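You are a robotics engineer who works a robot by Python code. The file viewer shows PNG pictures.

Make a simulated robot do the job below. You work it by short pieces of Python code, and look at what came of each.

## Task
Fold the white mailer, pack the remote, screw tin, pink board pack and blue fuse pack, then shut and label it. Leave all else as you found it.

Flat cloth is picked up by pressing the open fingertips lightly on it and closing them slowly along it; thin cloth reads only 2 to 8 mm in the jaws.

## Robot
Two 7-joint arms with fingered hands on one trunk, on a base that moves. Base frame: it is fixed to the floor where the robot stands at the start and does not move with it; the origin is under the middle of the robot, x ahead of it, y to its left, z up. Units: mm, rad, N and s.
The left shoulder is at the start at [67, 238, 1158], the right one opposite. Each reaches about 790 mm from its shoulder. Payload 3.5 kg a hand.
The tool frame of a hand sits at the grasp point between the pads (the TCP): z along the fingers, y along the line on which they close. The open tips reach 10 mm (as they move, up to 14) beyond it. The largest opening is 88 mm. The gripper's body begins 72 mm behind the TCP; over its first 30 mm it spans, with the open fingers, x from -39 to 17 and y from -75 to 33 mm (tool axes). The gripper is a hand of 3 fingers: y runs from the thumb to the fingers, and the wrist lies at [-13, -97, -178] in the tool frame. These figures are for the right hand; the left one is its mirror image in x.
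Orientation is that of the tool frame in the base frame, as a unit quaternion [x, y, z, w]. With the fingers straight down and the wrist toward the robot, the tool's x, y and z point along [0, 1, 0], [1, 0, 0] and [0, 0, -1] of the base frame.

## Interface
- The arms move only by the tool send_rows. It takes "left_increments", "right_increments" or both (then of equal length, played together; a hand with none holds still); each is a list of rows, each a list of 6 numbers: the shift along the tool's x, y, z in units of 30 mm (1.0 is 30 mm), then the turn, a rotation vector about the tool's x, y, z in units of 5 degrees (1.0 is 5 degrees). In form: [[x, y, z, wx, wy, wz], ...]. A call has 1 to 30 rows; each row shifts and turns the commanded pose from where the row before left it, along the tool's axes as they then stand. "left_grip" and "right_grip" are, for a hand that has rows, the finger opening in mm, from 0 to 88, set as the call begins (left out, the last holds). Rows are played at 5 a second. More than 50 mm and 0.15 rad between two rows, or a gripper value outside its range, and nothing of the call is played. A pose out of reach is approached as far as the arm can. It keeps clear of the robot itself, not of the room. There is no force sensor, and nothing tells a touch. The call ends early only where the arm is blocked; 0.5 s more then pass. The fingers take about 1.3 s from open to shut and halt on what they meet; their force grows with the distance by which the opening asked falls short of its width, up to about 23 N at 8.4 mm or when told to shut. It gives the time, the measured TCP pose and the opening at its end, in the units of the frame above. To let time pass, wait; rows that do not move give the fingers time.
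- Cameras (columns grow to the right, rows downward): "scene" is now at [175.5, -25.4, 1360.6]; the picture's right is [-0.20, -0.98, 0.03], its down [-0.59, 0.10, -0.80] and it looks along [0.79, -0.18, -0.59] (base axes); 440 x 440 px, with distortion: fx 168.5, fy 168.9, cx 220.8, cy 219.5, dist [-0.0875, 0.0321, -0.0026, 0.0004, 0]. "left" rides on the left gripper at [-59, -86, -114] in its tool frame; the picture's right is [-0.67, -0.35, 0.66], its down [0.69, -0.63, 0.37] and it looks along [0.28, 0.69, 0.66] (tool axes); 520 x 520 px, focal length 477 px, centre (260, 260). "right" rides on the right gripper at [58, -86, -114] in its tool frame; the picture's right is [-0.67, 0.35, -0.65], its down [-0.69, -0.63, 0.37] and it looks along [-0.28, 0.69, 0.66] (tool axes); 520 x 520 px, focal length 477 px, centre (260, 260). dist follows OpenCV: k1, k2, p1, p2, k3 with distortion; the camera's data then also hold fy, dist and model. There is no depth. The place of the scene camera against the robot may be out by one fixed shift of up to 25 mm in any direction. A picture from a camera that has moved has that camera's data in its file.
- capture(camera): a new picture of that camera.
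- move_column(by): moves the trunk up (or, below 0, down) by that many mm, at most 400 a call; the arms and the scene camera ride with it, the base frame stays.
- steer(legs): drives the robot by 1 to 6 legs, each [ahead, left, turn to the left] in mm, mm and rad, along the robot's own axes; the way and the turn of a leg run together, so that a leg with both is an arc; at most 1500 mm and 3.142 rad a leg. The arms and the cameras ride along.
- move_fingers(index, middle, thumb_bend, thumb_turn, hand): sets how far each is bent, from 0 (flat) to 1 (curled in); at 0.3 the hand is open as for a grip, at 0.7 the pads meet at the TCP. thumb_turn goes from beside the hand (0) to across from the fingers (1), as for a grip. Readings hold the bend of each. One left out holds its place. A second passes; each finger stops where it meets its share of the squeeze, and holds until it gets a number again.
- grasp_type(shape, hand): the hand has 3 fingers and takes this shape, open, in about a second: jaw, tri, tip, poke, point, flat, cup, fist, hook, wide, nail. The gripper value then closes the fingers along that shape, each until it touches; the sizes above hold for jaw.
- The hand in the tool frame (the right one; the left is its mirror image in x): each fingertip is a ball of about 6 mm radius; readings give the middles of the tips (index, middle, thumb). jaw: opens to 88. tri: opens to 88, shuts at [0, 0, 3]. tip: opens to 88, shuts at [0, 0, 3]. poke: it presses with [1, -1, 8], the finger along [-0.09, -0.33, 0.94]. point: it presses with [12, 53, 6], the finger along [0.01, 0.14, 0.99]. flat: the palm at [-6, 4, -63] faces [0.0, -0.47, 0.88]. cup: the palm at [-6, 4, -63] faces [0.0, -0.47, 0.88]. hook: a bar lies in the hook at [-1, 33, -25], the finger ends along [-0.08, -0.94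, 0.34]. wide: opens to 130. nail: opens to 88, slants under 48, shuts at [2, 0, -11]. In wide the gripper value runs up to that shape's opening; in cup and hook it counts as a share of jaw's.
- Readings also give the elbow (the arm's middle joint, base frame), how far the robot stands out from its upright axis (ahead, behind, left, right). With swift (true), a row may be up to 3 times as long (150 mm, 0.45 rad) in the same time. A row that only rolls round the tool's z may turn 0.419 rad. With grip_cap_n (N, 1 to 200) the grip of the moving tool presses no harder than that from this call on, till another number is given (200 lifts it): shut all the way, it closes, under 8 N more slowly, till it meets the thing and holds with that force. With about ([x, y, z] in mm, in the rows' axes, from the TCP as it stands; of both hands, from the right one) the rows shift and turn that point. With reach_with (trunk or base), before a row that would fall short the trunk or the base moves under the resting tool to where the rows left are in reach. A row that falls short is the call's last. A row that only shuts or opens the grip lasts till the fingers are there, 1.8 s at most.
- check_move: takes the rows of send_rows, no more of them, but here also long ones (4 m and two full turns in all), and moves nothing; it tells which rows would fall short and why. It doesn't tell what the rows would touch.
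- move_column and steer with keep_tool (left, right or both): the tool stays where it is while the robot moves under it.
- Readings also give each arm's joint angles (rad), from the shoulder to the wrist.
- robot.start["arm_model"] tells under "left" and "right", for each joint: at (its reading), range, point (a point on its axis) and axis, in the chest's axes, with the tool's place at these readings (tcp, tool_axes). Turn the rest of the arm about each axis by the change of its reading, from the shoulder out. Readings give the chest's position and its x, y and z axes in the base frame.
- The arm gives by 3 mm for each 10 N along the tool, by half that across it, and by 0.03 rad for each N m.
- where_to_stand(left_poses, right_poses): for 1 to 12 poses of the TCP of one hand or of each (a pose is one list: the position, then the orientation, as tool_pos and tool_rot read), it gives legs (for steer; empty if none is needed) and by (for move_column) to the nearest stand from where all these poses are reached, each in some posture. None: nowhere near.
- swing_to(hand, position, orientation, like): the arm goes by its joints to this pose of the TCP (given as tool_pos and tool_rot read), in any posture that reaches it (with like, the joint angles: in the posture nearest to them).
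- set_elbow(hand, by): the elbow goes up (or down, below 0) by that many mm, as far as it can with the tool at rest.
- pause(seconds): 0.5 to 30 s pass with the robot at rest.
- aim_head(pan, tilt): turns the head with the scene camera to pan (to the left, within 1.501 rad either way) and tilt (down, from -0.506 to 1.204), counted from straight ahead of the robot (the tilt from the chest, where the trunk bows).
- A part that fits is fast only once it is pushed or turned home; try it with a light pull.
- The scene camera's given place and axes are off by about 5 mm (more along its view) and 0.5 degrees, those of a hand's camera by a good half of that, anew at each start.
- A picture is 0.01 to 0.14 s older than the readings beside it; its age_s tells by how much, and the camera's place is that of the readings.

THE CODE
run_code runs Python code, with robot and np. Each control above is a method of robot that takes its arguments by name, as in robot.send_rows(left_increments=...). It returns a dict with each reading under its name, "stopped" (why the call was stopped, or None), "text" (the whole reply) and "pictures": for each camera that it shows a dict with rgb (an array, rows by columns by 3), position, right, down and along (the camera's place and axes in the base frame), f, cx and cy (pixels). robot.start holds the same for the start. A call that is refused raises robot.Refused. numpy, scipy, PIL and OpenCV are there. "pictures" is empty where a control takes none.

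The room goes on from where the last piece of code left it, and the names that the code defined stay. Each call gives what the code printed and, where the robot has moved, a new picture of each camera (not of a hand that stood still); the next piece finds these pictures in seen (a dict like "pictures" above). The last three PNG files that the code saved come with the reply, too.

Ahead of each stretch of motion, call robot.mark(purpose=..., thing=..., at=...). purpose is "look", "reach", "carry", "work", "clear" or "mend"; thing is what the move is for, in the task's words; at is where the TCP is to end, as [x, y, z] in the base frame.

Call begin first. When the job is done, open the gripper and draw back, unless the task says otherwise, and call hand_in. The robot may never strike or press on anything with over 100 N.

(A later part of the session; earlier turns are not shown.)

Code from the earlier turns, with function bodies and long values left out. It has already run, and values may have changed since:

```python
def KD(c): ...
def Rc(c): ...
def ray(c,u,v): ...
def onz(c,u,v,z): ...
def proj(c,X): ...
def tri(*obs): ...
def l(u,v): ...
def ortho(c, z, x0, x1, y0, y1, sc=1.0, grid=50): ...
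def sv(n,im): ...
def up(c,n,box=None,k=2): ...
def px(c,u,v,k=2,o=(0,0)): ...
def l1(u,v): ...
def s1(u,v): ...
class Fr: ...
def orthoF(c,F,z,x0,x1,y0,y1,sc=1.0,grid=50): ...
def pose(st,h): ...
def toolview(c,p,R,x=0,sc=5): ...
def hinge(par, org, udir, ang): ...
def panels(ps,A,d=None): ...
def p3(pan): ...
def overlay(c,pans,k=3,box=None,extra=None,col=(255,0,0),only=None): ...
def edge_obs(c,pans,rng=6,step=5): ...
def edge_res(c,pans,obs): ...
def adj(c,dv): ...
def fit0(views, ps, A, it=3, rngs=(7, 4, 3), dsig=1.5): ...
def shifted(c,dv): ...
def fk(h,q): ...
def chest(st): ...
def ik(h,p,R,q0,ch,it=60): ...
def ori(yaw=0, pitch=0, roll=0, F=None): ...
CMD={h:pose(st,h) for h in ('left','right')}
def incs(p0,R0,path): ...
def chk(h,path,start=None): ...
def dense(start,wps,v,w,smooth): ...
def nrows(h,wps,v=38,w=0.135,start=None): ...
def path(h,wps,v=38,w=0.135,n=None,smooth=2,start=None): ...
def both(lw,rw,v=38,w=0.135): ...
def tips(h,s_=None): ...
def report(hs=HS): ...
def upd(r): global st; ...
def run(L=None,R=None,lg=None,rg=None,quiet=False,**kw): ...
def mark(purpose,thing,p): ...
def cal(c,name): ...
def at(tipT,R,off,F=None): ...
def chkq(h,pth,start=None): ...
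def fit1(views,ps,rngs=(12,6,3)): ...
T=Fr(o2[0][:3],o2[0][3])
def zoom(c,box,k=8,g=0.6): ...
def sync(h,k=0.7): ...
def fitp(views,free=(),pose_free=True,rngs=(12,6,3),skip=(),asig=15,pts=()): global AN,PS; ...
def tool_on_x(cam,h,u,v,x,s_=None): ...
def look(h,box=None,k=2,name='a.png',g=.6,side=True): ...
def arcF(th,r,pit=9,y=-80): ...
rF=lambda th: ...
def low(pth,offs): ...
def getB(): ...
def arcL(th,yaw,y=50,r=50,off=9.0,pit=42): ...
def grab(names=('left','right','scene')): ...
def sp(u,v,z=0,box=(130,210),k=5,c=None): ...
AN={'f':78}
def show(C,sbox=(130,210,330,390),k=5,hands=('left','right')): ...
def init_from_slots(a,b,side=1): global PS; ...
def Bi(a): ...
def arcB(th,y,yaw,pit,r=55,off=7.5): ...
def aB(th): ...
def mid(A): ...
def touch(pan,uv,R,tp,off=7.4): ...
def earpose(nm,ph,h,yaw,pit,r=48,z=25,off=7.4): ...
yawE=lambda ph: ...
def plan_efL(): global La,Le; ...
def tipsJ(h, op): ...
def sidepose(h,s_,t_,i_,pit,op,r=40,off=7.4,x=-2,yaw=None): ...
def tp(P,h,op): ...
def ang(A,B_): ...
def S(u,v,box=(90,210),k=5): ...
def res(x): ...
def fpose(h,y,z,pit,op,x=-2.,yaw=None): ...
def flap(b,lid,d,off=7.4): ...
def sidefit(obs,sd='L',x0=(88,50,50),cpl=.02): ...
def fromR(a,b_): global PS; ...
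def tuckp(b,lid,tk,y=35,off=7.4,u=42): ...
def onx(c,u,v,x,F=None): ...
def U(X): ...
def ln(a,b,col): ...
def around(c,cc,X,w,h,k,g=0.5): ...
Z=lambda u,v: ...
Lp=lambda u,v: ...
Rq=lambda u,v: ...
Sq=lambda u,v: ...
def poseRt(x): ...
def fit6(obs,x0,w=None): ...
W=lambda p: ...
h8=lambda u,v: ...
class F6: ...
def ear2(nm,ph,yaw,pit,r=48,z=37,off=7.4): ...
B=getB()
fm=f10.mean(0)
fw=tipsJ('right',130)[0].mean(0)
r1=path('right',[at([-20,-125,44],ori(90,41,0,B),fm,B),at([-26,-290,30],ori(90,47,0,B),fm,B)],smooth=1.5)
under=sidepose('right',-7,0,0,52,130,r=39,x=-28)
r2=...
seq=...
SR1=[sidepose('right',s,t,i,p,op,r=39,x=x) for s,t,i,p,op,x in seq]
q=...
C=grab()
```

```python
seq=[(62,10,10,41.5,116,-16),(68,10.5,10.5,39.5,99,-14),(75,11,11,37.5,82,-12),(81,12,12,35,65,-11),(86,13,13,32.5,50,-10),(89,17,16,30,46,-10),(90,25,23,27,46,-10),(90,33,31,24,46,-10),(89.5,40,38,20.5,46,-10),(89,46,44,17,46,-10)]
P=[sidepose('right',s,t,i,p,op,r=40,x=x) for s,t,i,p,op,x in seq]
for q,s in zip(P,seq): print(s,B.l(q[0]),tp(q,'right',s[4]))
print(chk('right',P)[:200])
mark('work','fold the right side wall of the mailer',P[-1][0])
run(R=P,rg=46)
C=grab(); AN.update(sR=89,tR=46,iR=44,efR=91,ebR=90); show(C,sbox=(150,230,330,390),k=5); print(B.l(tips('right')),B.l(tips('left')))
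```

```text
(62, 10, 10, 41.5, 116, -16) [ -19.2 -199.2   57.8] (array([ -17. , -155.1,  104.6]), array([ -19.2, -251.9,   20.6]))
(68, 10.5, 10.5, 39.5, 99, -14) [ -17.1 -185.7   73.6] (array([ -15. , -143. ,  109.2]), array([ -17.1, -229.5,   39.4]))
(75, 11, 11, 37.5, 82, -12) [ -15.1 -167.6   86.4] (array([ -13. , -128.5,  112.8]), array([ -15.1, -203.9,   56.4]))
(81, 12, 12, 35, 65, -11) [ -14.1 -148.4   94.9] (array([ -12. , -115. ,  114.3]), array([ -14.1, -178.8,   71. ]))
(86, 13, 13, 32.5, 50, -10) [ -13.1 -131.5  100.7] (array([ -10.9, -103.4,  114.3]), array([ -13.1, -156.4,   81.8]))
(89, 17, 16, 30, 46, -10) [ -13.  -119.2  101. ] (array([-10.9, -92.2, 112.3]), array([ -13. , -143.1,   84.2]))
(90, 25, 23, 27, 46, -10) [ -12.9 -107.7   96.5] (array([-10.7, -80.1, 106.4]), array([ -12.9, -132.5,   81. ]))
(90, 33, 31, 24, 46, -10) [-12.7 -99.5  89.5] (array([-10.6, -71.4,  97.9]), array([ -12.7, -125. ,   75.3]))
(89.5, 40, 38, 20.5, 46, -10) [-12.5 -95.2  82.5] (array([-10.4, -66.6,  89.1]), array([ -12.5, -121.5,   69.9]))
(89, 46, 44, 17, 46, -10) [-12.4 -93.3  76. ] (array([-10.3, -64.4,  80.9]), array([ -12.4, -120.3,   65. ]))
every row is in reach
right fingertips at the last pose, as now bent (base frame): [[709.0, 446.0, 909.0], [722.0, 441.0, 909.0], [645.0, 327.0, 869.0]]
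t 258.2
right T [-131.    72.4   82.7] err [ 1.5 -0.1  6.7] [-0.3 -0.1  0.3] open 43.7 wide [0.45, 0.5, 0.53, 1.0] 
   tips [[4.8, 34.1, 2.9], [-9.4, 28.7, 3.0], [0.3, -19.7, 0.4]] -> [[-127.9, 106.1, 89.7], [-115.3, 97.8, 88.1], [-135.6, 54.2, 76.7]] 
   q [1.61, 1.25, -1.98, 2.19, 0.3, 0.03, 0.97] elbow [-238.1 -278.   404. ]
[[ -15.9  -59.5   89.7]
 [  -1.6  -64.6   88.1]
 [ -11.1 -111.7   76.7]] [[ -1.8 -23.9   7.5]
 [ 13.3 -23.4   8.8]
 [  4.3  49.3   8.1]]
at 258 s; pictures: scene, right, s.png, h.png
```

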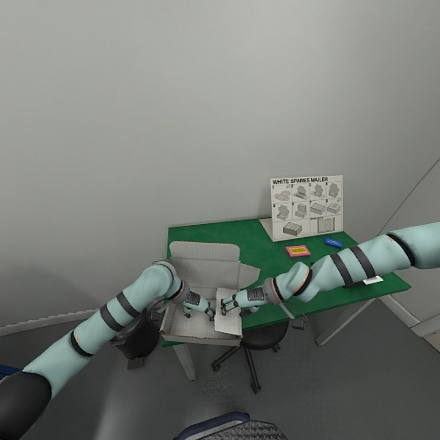

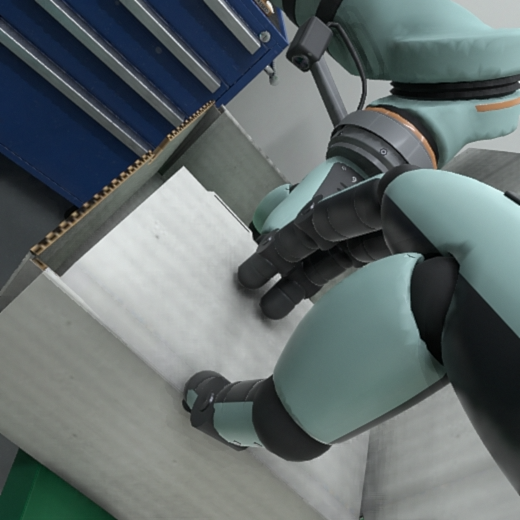

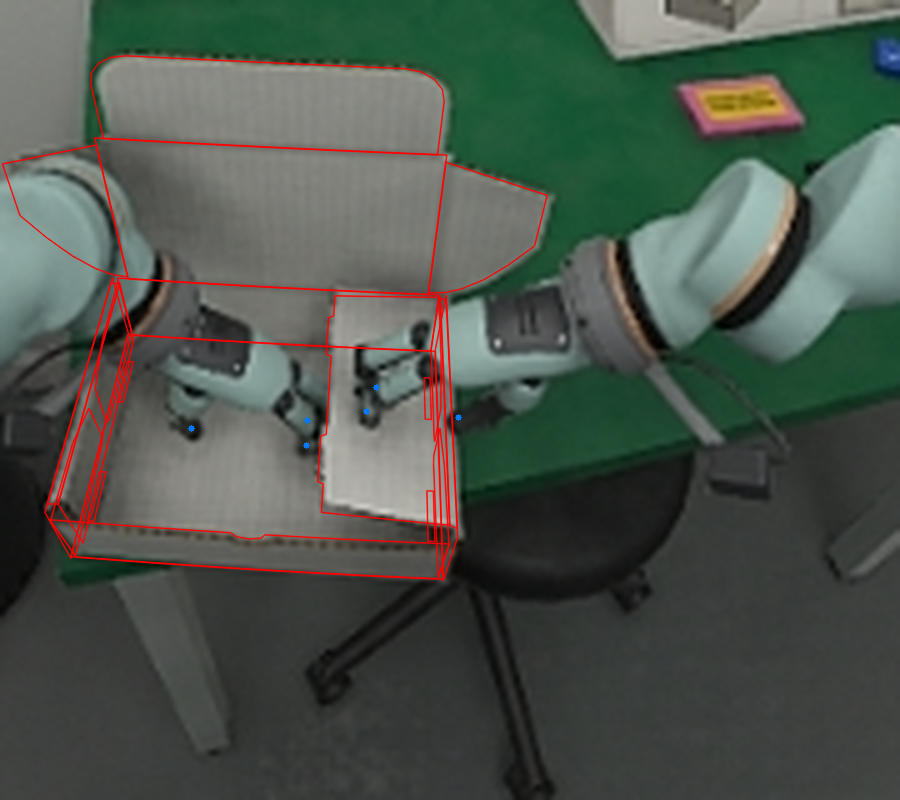

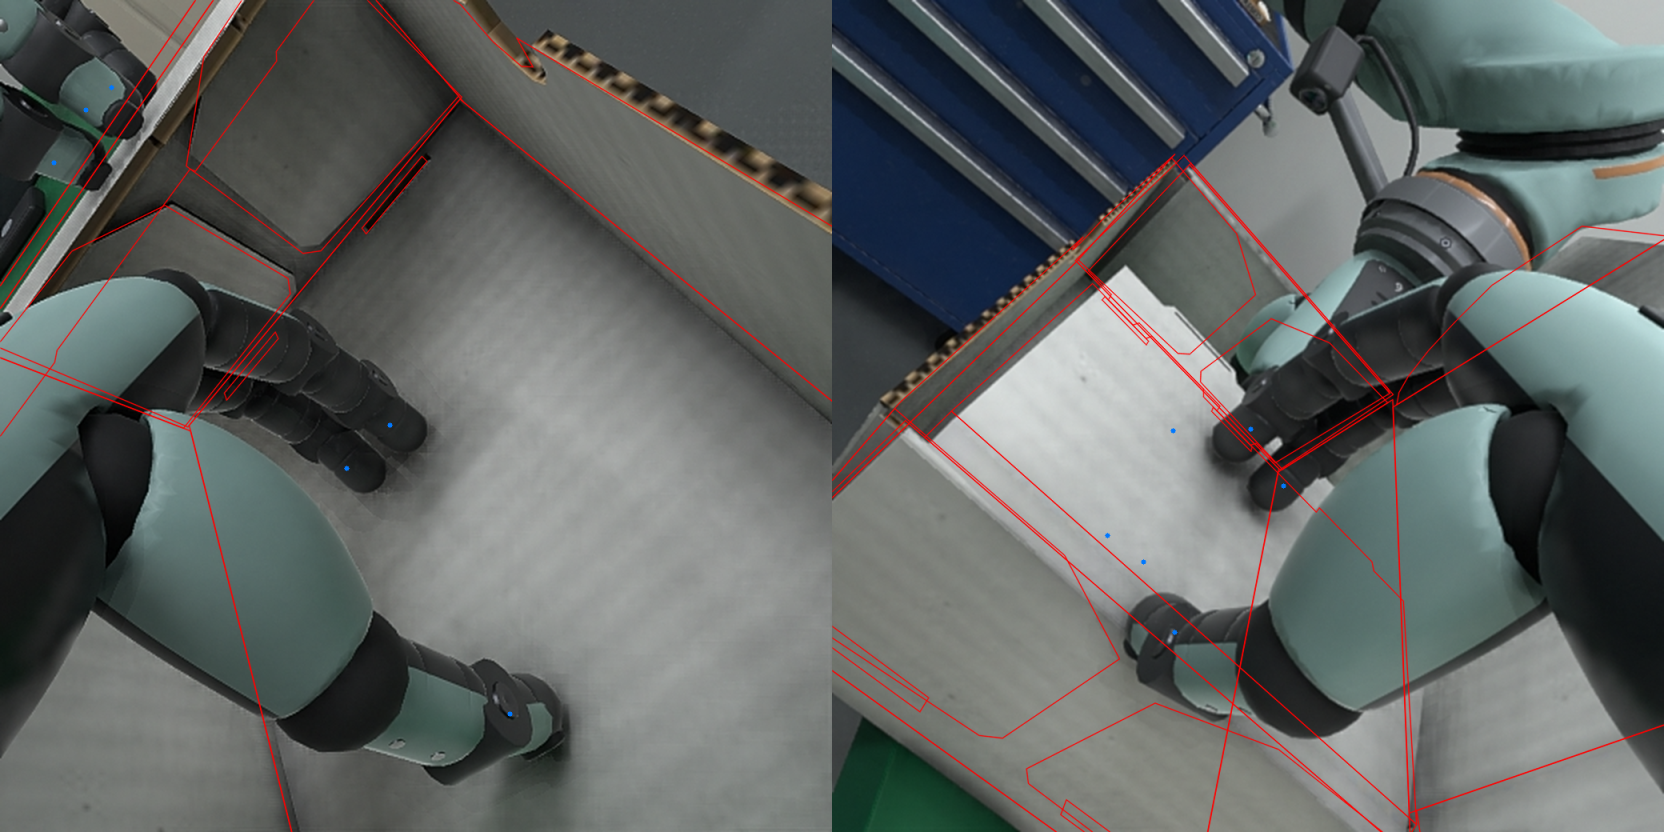

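```python
P=[fpose('right',-65,91,17,50,x=-10),fpose('right',-65,94,17,54,x=-10)]
for q in P: print(B.l(q[0]),tp(q,'right',54))
mark('mend','right side wall of the mailer',P[-1][0])
run(R=P+[P[-1]],rg=54)
C=grab(); AN.update(sR=86,tR=38,iR=36); show(C,sbox=(150,230,330,390),k=5); print(B.l(tips('right')))
```

```text
[-12.1 -95.8  85.4] (array([-10. , -63.1,  91.7]), array([ -12.1, -126.7,   73.4]))
[-12.2 -97.7  87.8] (array([-10., -65.,  94.]), array([ -12.2, -128.6,   75.8]))
t 259.9
right T [-130.9   67.3   87.2] err [ 2.4 -0.8 -0.6] [ 0.2 -0.3  0.1] open 54.0 wide [0.46, 0.46, 0.46, 0.99] 
   tips [[5.5, 32.1, 3.4], [-9.3, 33.2, 2.5], [-0.2, -33.6, 3.2]] -> [[-128.9, 99.4, 93.4], [-114.3, 96.7, 94.7], [-137.9, 37.0, 74.2]] 
   q [1.63, 1.28, -2.0, 2.2, 0.3, 0.05, 0.97] elbow [-245.3 -280.9  408.1]
[[ -15.2  -66.3   93.4]
 [  -0.4  -65.4   94.7]
 [  -9.3 -129.1   74.2]]
at 260 s; pictures: scene, right, s.png, h.png
```

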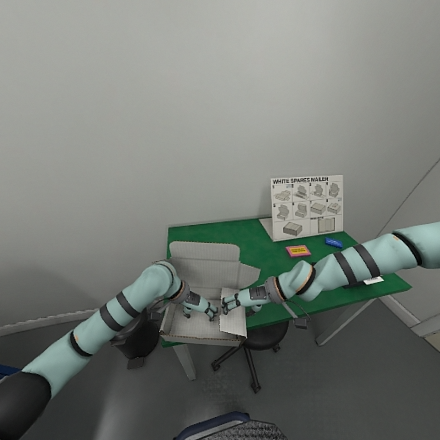

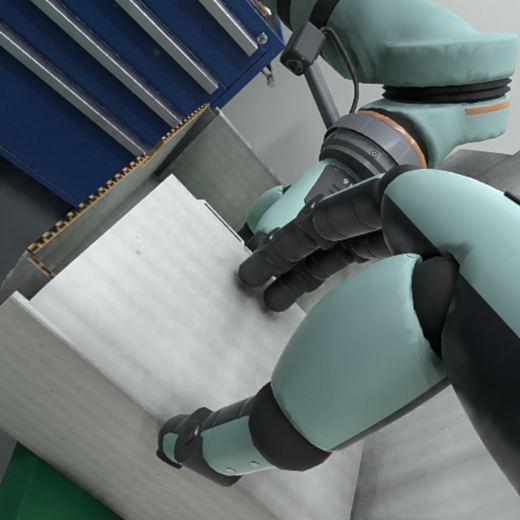

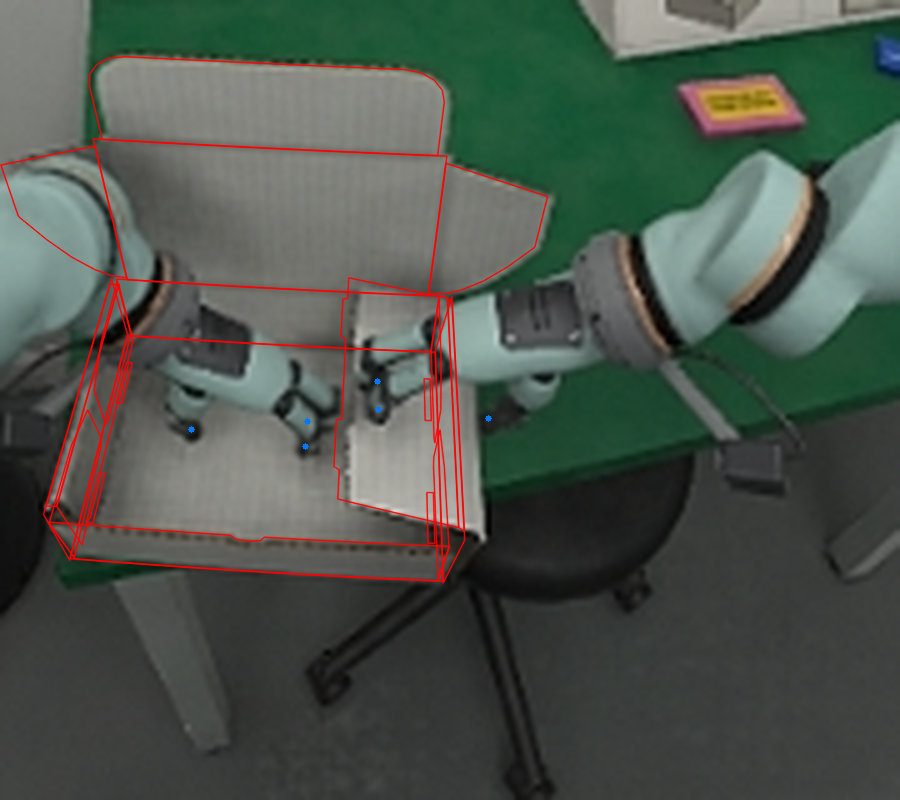

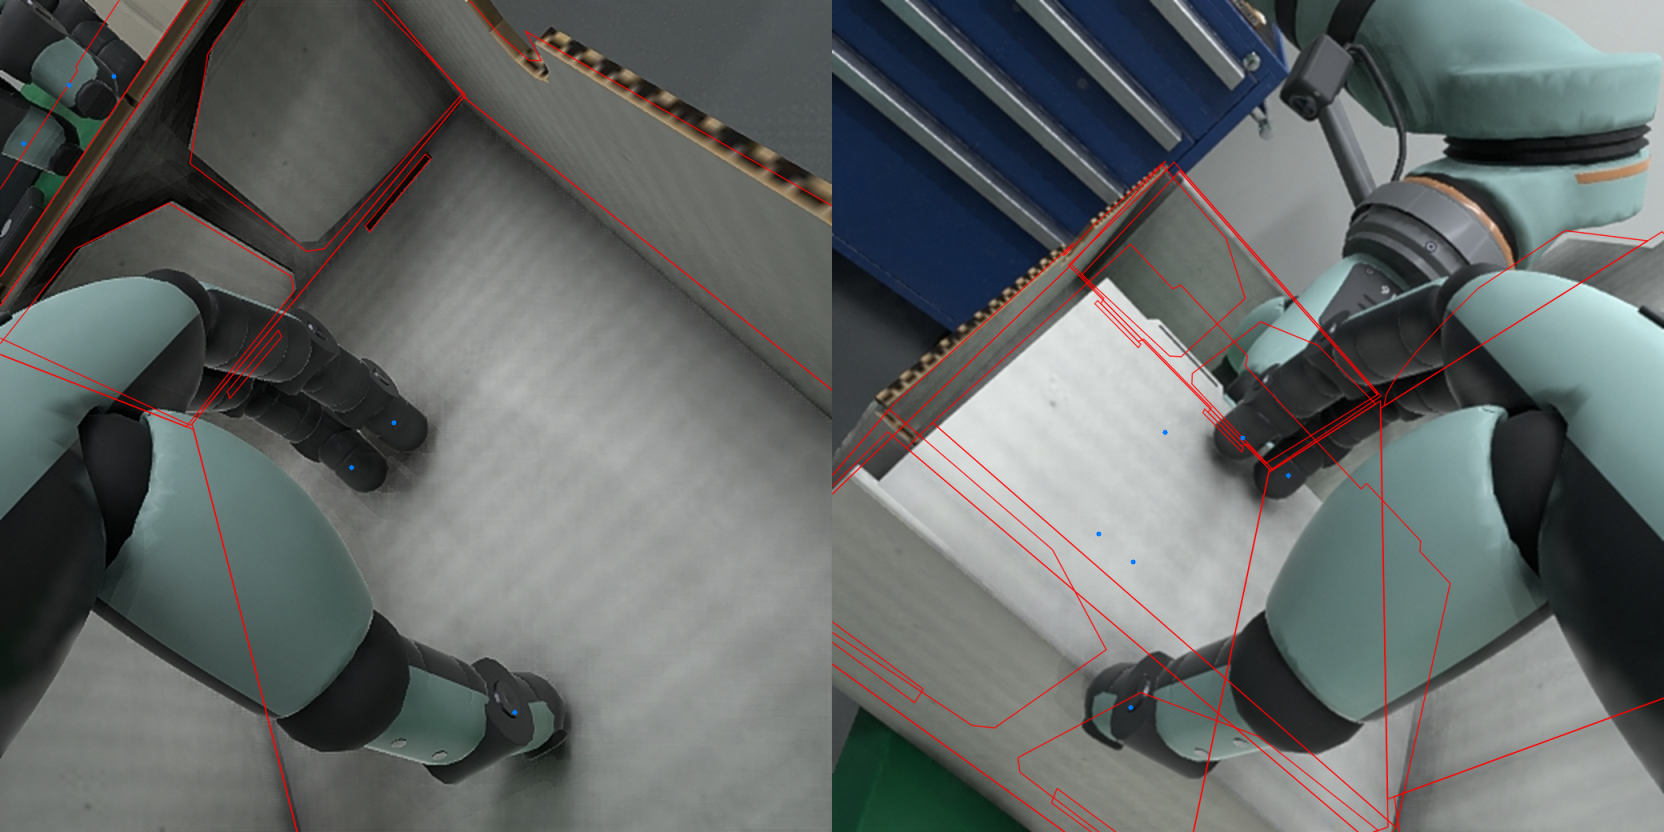

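```python
P=[fpose('right',-67,92,17.5,62,x=-10),fpose('right',-66,87,20,66,x=-10),fpose('right',-65,83,21.5,66,x=-10)]
for q in P: print(B.l(q[0]),tp(q,'right',66))
mark('work','fold the right side wall of the mailer',P[-1][0])
run(R=P,rg=66)
C=grab(); AN.update(sR=76,tR=50,iR=48); show(C,sbox=(150,230,330,390),k=5); print(B.l(tips('right')))
```

```text
[ -12.2 -103.3   84.1] (array([-10. , -65.1,  92.7]), array([ -12.2, -140. ,   70.3]))
[ -12.2 -103.8   76.7] (array([-10., -66.,  87.]), array([ -12.2, -139.8,   61.4]))
[ -12.2 -102.5   71.7] (array([-10., -65.,  83.]), array([ -12.1, -138.1,   55.4]))
t 261.0
right T [-135.1   62.9   71.7] err [-0.7 -0.5 -0. ] [-0.  -0.   0.3] open 67.0 wide [0.4, 0.37, 0.4, 0.99] 
   tips [[5.1, 39.1, 3.5], [-9.3, 42.2, 3.3], [0.2, -39.2, 3.2]] -> [[-131.4, 100.7, 82.8], [-116.7, 100.1, 84.1], [-143.4, 28.6, 54.4]] 
   q [1.41, 1.31, -1.84, 2.16, 0.26, 0.11, 0.87] elbow [-256.7 -297.3  372.5]
[[ -18.   -65.6   82.8]
 [  -3.6  -62.7   84.1]
 [ -12.7 -138.5   54.4]]
at 261 s; pictures: scene, right, s.png, h.png
```

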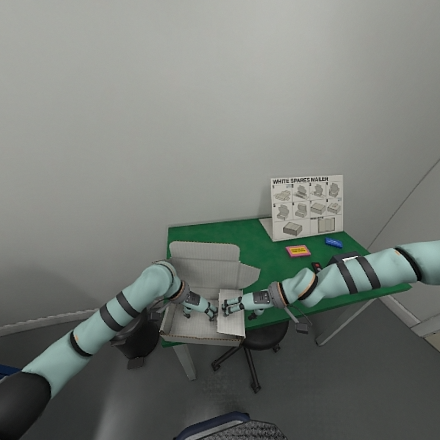

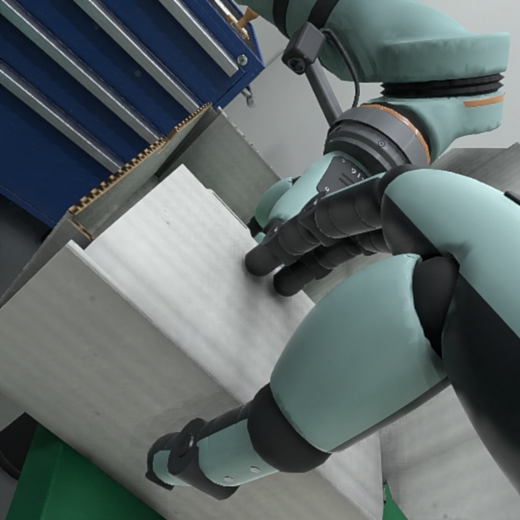

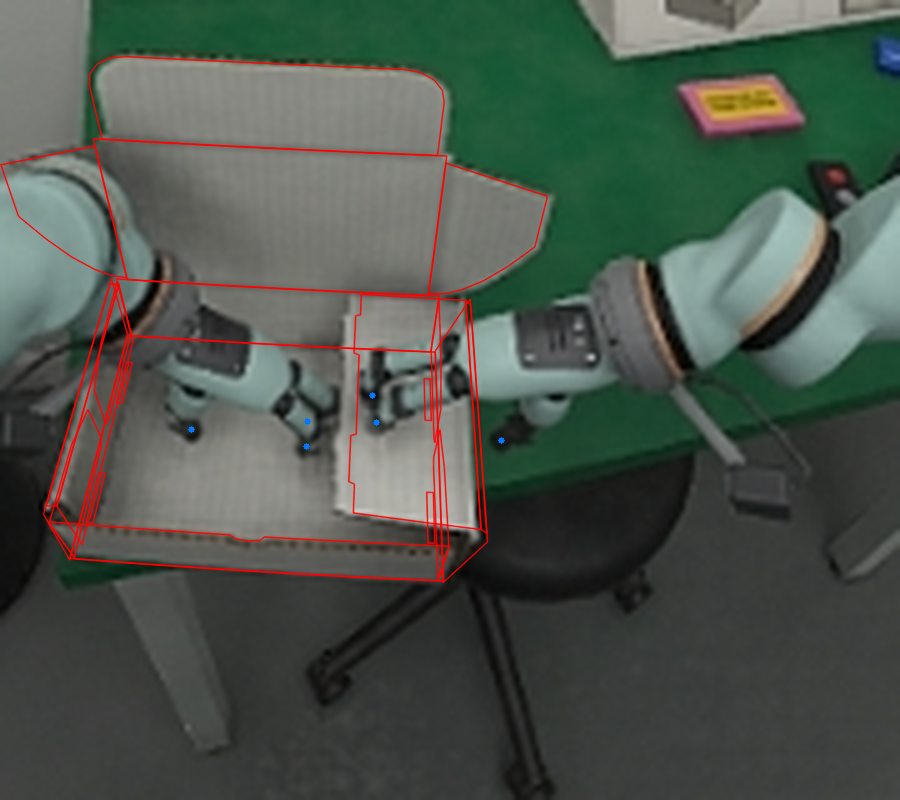

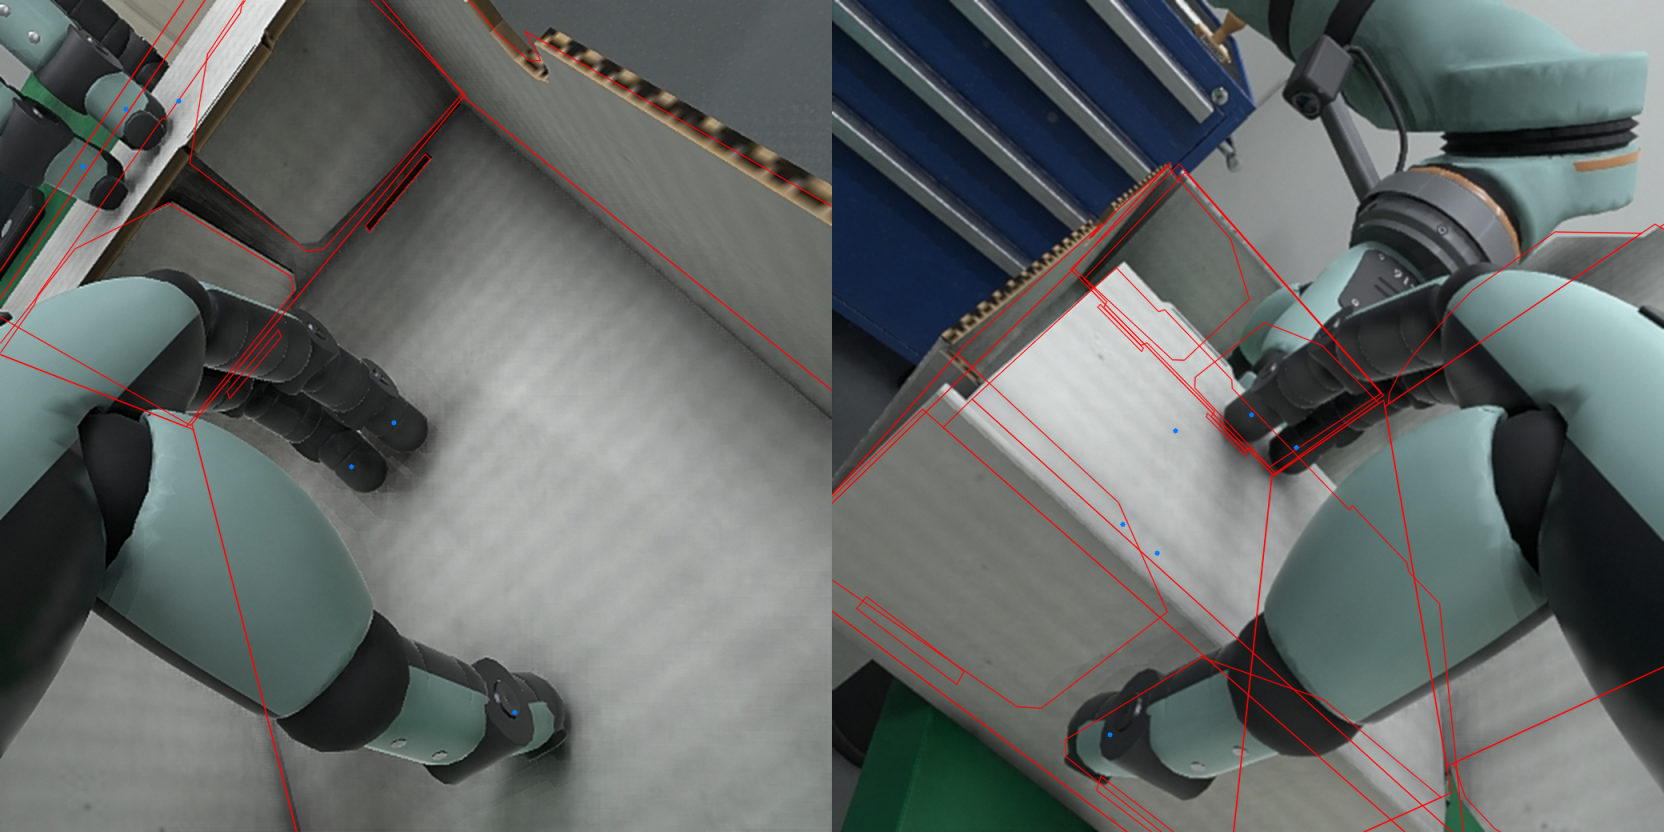

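```python
P=[fpose('right',-63.5,82,20,56,x=-10),fpose('right',-62.5,80,19.5,46,x=-10),fpose('right',-62.5,79,19,46,x=-10)]
for q in P: print(B.l(q[0]),tp(q,'right',46))
mark('work','fold the right side wall of the mailer',P[-1][0])
run(R=P+[P[-1]],rg=46)
C=grab(); AN.update(sR=89,tR=46,iR=46); show(C,sbox=(150,230,330,390),k=5); print(B.l(tips('right')))
```

```text
[-12.2 -96.7  73.7] (array([-10. , -68.1,  80.1]), array([ -12.2, -123.2,   61.3]))
[-12.1 -91.1  73.8] (array([-10. , -62.5,  80. ]), array([ -12.1, -117.7,   61.7]))
[-12.2 -91.2  73.1] (array([-10. , -62.5,  79. ]), array([ -12.2, -117.9,   61.2]))
t 262.3
right T [-132.    71.1   72.2] err [-0.3 -3.3 -0.9] [ 0.1 -0.1 -0.1] open 35.2 wide [0.59, 0.56, 0.55, 1.0] 
   tips [[5.1, 19.8, 1.8], [-9.4, 23.1, 2.3], [0.7, -22.9, 1.7]] -> [[-132.4, 91.1, 77.0], [-117.6, 90.8, 77.6], [-137.7, 50.8, 63.1]] 
   q [1.49, 1.26, -1.89, 2.17, 0.29, 0.04, 0.92] elbow [-245.4 -283.1  382.8]
[[ -16.7  -75.2   77. ]
 [  -2.2  -71.9   77.6]
 [ -12.4 -115.6   63.1]]
at 262 s; pictures: scene, right, s.png, h.png
```

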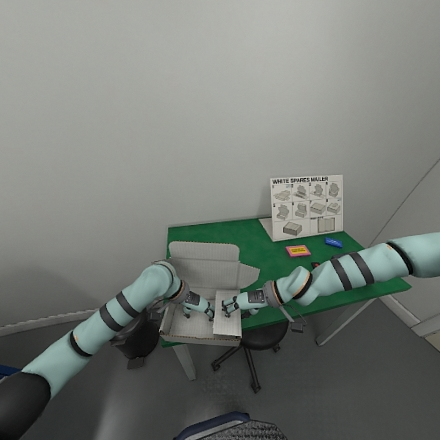

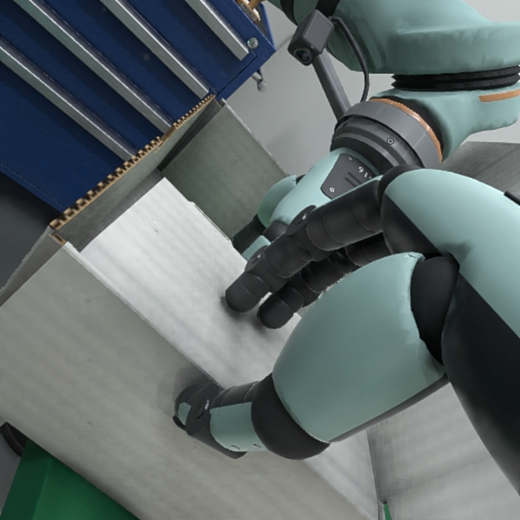

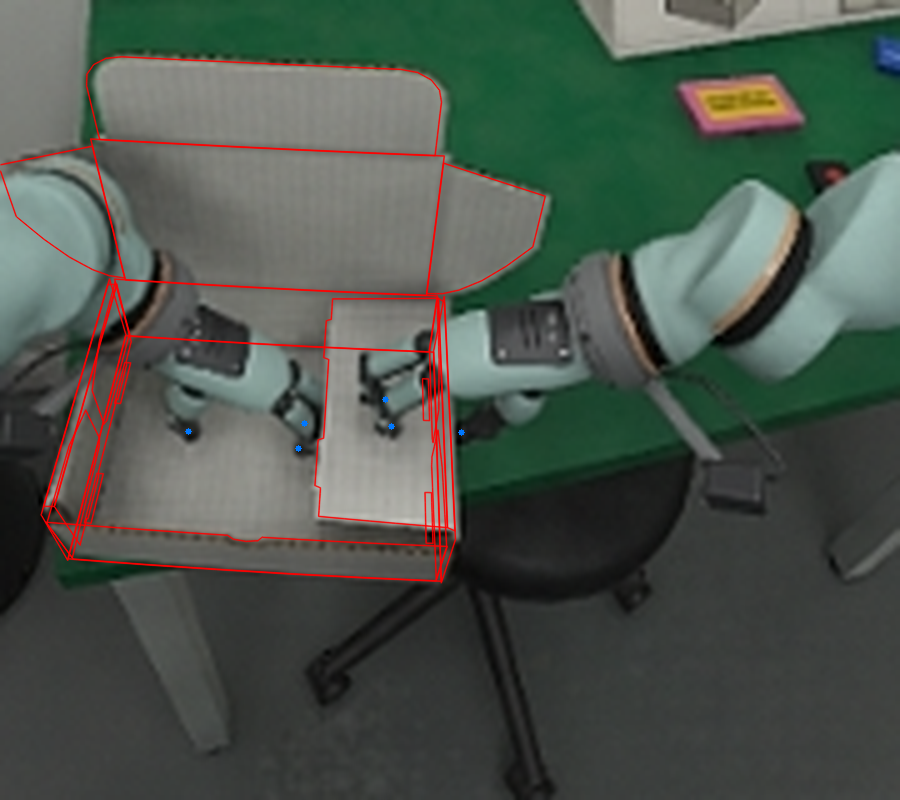

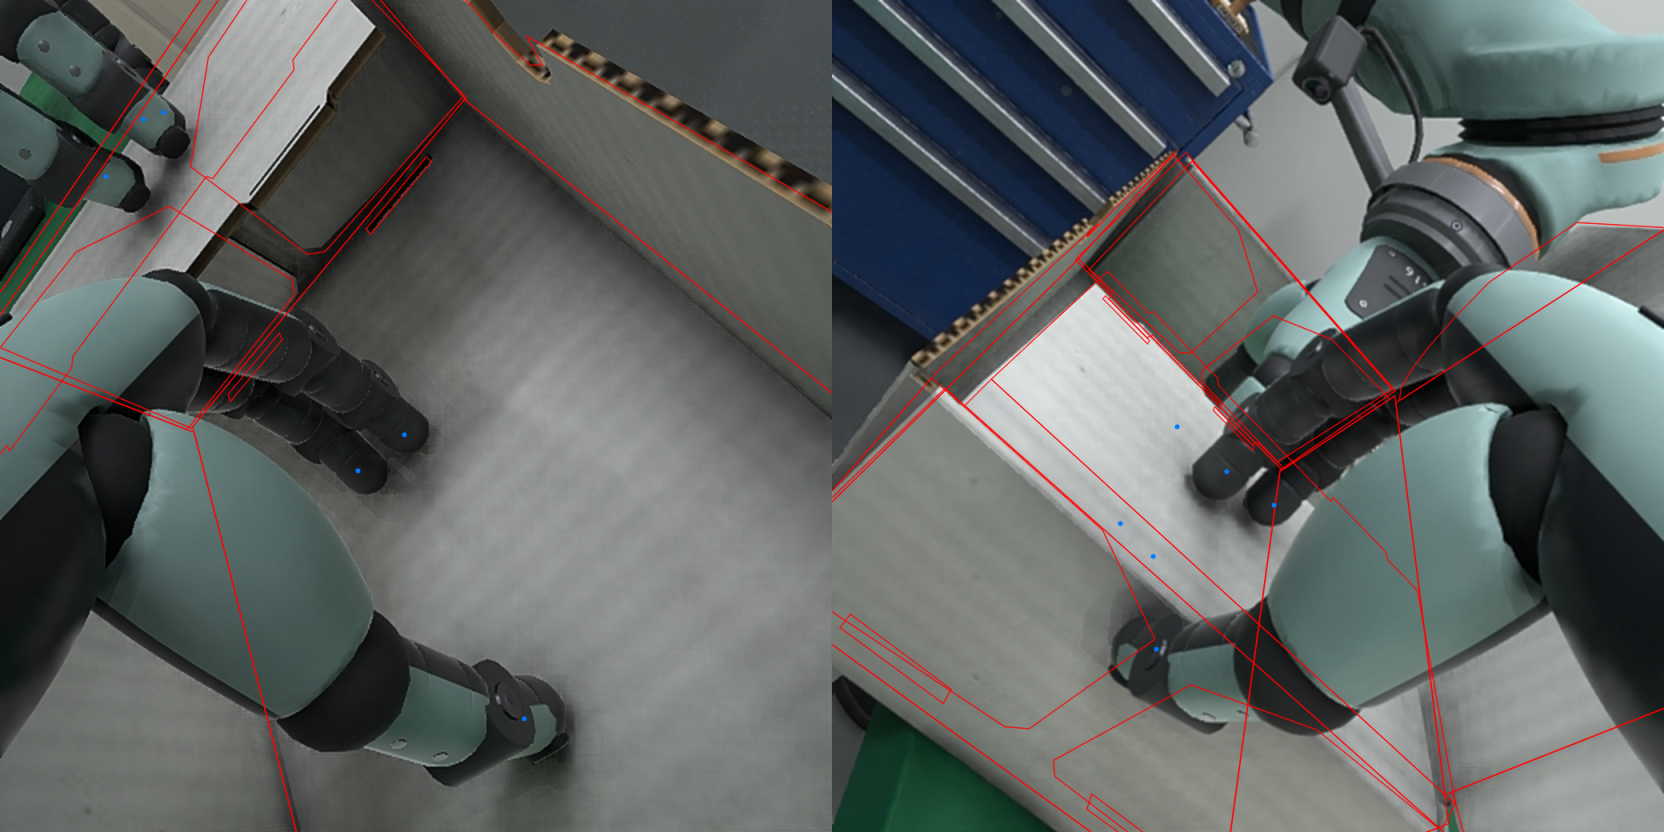

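```python
B=getB()
RP=[CMD['right']]+[(B.w([-12,-92.5,70]),ori(90,17,0,B)),(B.w([-12,-93.5,62]),ori(90,13,0,B)),(B.w([-12,-94,53]),ori(90,9,0,B)),(B.w([-12,-94.3,45]),ori(90,5,0,B)),(B.w([-12,-94.5,41]),ori(90,3,0,B))]
LP=[(B.w([5,24,16]),CMD['left'][1]),(B.w([7,34,36]),ori(-88,1,1,B)),(B.w([10,32,64]),ori(-85,3,2,B)),(B.w([14,20,90]),ori(-81,5,3,B)),(B.w([18,-2,106]),ori(-78,7,4,B)),(B.w([21,-15,110]),ori(-76,8,5,B))]
print(chk('right',RP)[:100]); print(chk('left',LP)[:100])
mark('work','roll the right inner wall down',RP[-1][0])
run(R=RP,L=LP)
C=grab(); AN.update(sR=89.5,tR=55,iR=95); show(C,sbox=(150,230,330,390),k=5); print(B.l(tips('right')))
```

```text
every row is in reach
right fingertips at the last pose, as now bent (base frame): [[686.0, 407.0, 8
every row is in reach
left fingertips at the last pose, as now bent (base frame): [[734.0, 406.0, 91
t 264.0
left T [-81.3 139.3 109. ] err [ 0.3 -1.4 -1. ] [ 0.1 -0.1 -0.4] open 57.9 wide [0.43, 0.43, 0.44, 0.99] 
   tips [[-5.3, 36.0, 2.1], [8.7, 36.5, 2.3], [0.3, -36.4, 1.8]] -> [[-86.4, 103.3, 111.4], [-72.5, 103.0, 112.5], [-80.8, 175.1, 102.2]] 
   q [0.89, 0.44, -0.67, 1.85, 1.6, -1.51, -0.01] elbow [-224.2  488.2  167.2]
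right T [-131.4   72.5   40. ] err [ 1.   1.3 -1. ] [ 0.2  0.1 -0. ] open 41.1 wide [0.51, 0.51, 0.53, 1.0] 
   tips [[4.4, 28.6, 3.0], [-8.7, 26.9, 2.8], [-0.4, -27.5, 3.2]] -> [[-128.9, 101.4, 38.6], [-116.6, 96.7, 38.7], [-137.5, 45.9, 35.3]] 
   q [1.79, 1.04, -2.2, 2.13, 0.45, -0.12, 1.05] elbow [-195.5 -222.2  426.2]
[[ -15.8  -64.3   38.6]
 [  -2.7  -66.    38.7]
 [ -11.  -120.3   35.3]]
at 264 s; pictures: scene, right, left, s.png, h.png
```

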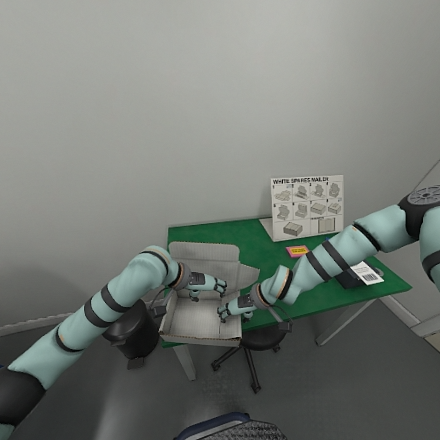

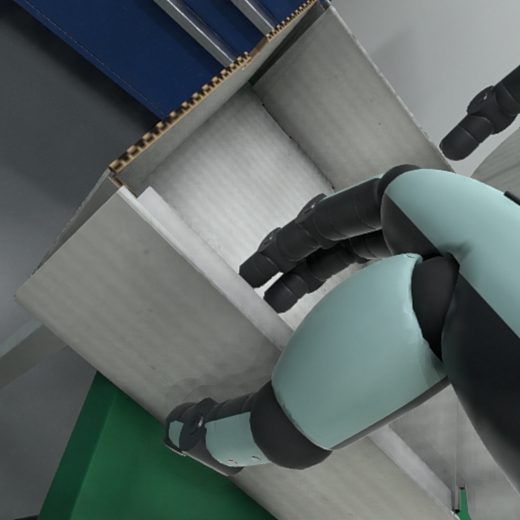

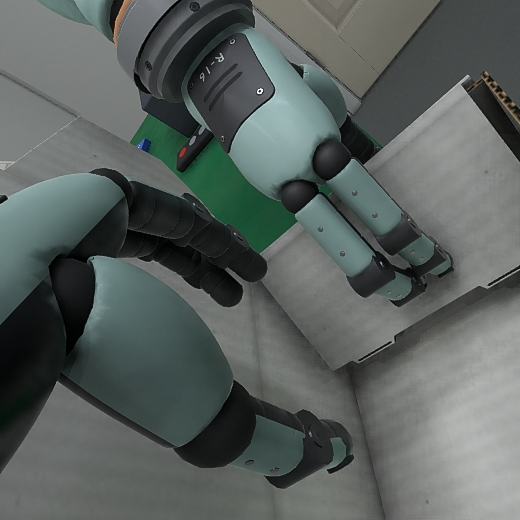

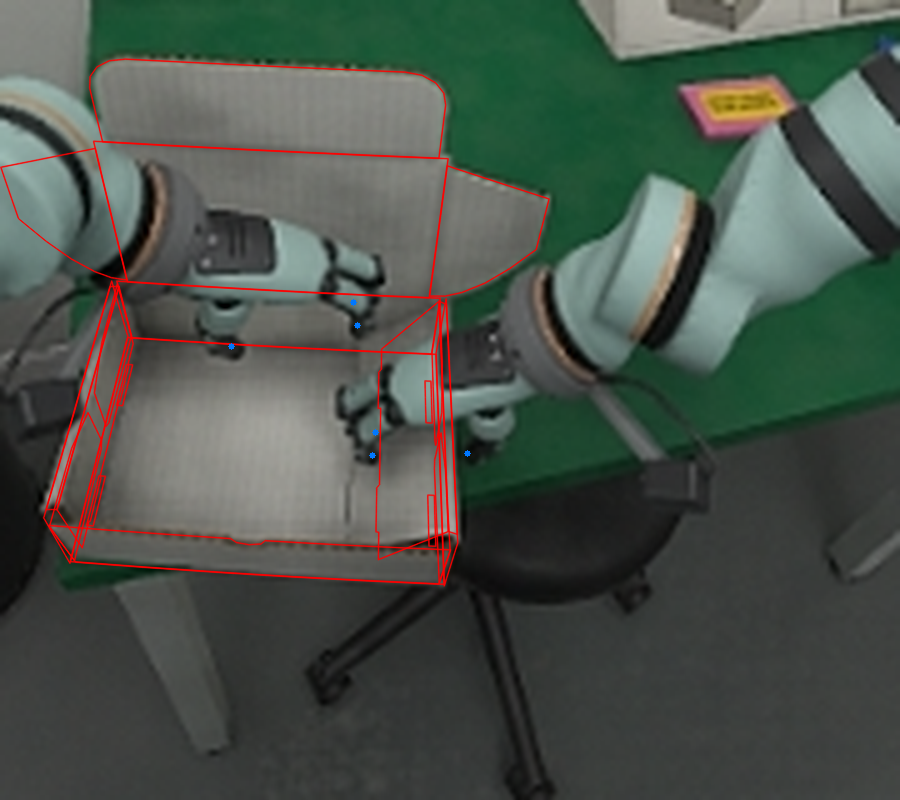

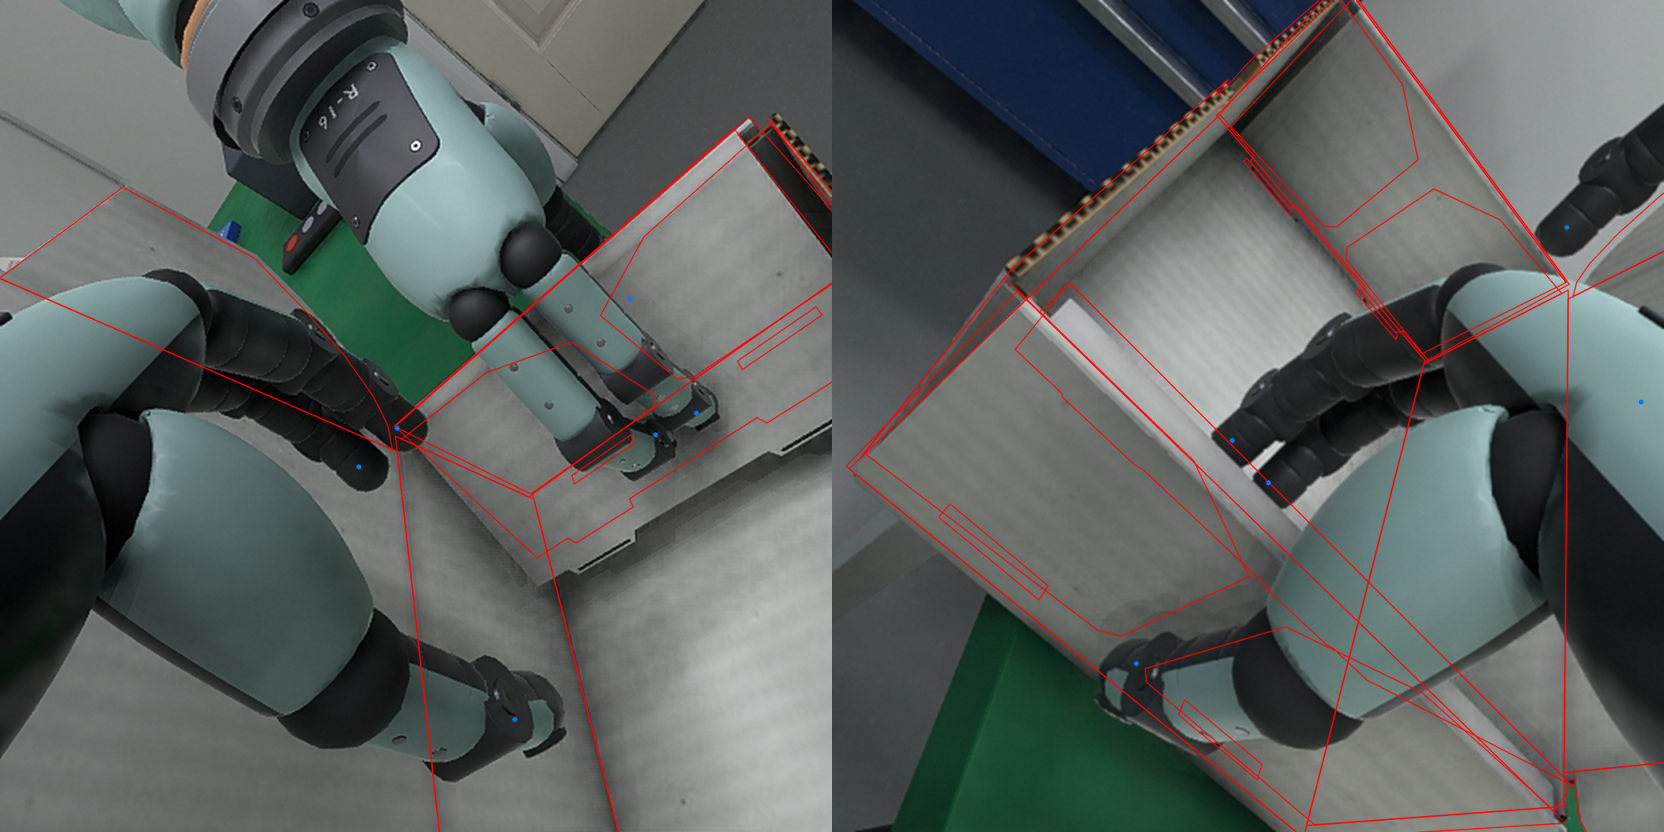

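```python
fl30=tipsJ('left',30)[0]; Rq_=ori(-76,8,5,B)
mark('work','press the right inner wall out against the ears',B.w([-12,-104.6,33]))
run(R=[(B.w([-12,-97.5,39]),ori(90,2,0,B)),(B.w([-12,-98.5,37.5]),ori(90,2,0,B))],rg=28,L=[at([30,-58,112],Rq_,fl30[0],B),at([32,-70,110],Rq_,fl30[0],B)],lg=30,quiet=True)
P=[(B.w([-12,-103,36]),ori(90,1,0,B)),(B.w([-12,-104.8,34.5]),ori(90,0,0,B))]
run(R=P+[P[-1]]*2,rg=0,L=[at([33,-84,106],Rq_,fl30[0],B),at([34,-96,100],Rq_,fl30[0],B)])
C=grab(); AN.update(sR=90,tR=55,iR=118); show(C,sbox=(150,230,330,390),k=5); print(B.l(tips('right')),B.l(tips('left')))
```

```text
t 267.3
left T [-83.7  78.4 100.6] err [ 0.1 -1.7 -0.8] [-0.1 -0.2 -0.4] open 31.4 wide [0.56, 0.56, 0.56, 1.0] 
   tips [[-5.3, 21.8, 2.6], [9.2, 20.8, 3.4], [-0.1, -21.7, 2.9]] -> [[-88.8, 56.4, 100.6], [-74.2, 57.4, 101.0], [-83.5, 99.5, 94.7]] 
   q [0.95, 0.3, -0.75, 1.73, 1.48, -1.46, 0.02] elbow [-212.1  440.6  167.7]
right T [-132.3   61.1   34.2] err [ 2.6 -0.  -0.3] [-0.1 -0.2  0. ] open 27.1 wide [0.56, 0.56, 0.63, 1.0] 
   tips [[4.7, 22.3, 2.6], [-9.9, 22.4, 1.8], [1.4, -9.5, 1.4]] -> [[-131.6, 83.9, 31.6], [-117.4, 80.6, 32.4], [-135.8, 52.2, 32.8]] 
   q [1.84, 1.01, -2.26, 2.14, 0.48, -0.14, 1.05] elbow [-192.2 -212.9  434.3]
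[[ -14.2  -81.9   31.6]
 [   0.4  -81.8   32.4]
 [ -10.9 -113.7   32.8]] [[ 33.9 -98.6 100.6]
 [ 47.8 -94.2 101. ]
 [ 28.9 -55.5  94.7]]
at 267 s; pictures: scene, right, left, s.png, h.png
```

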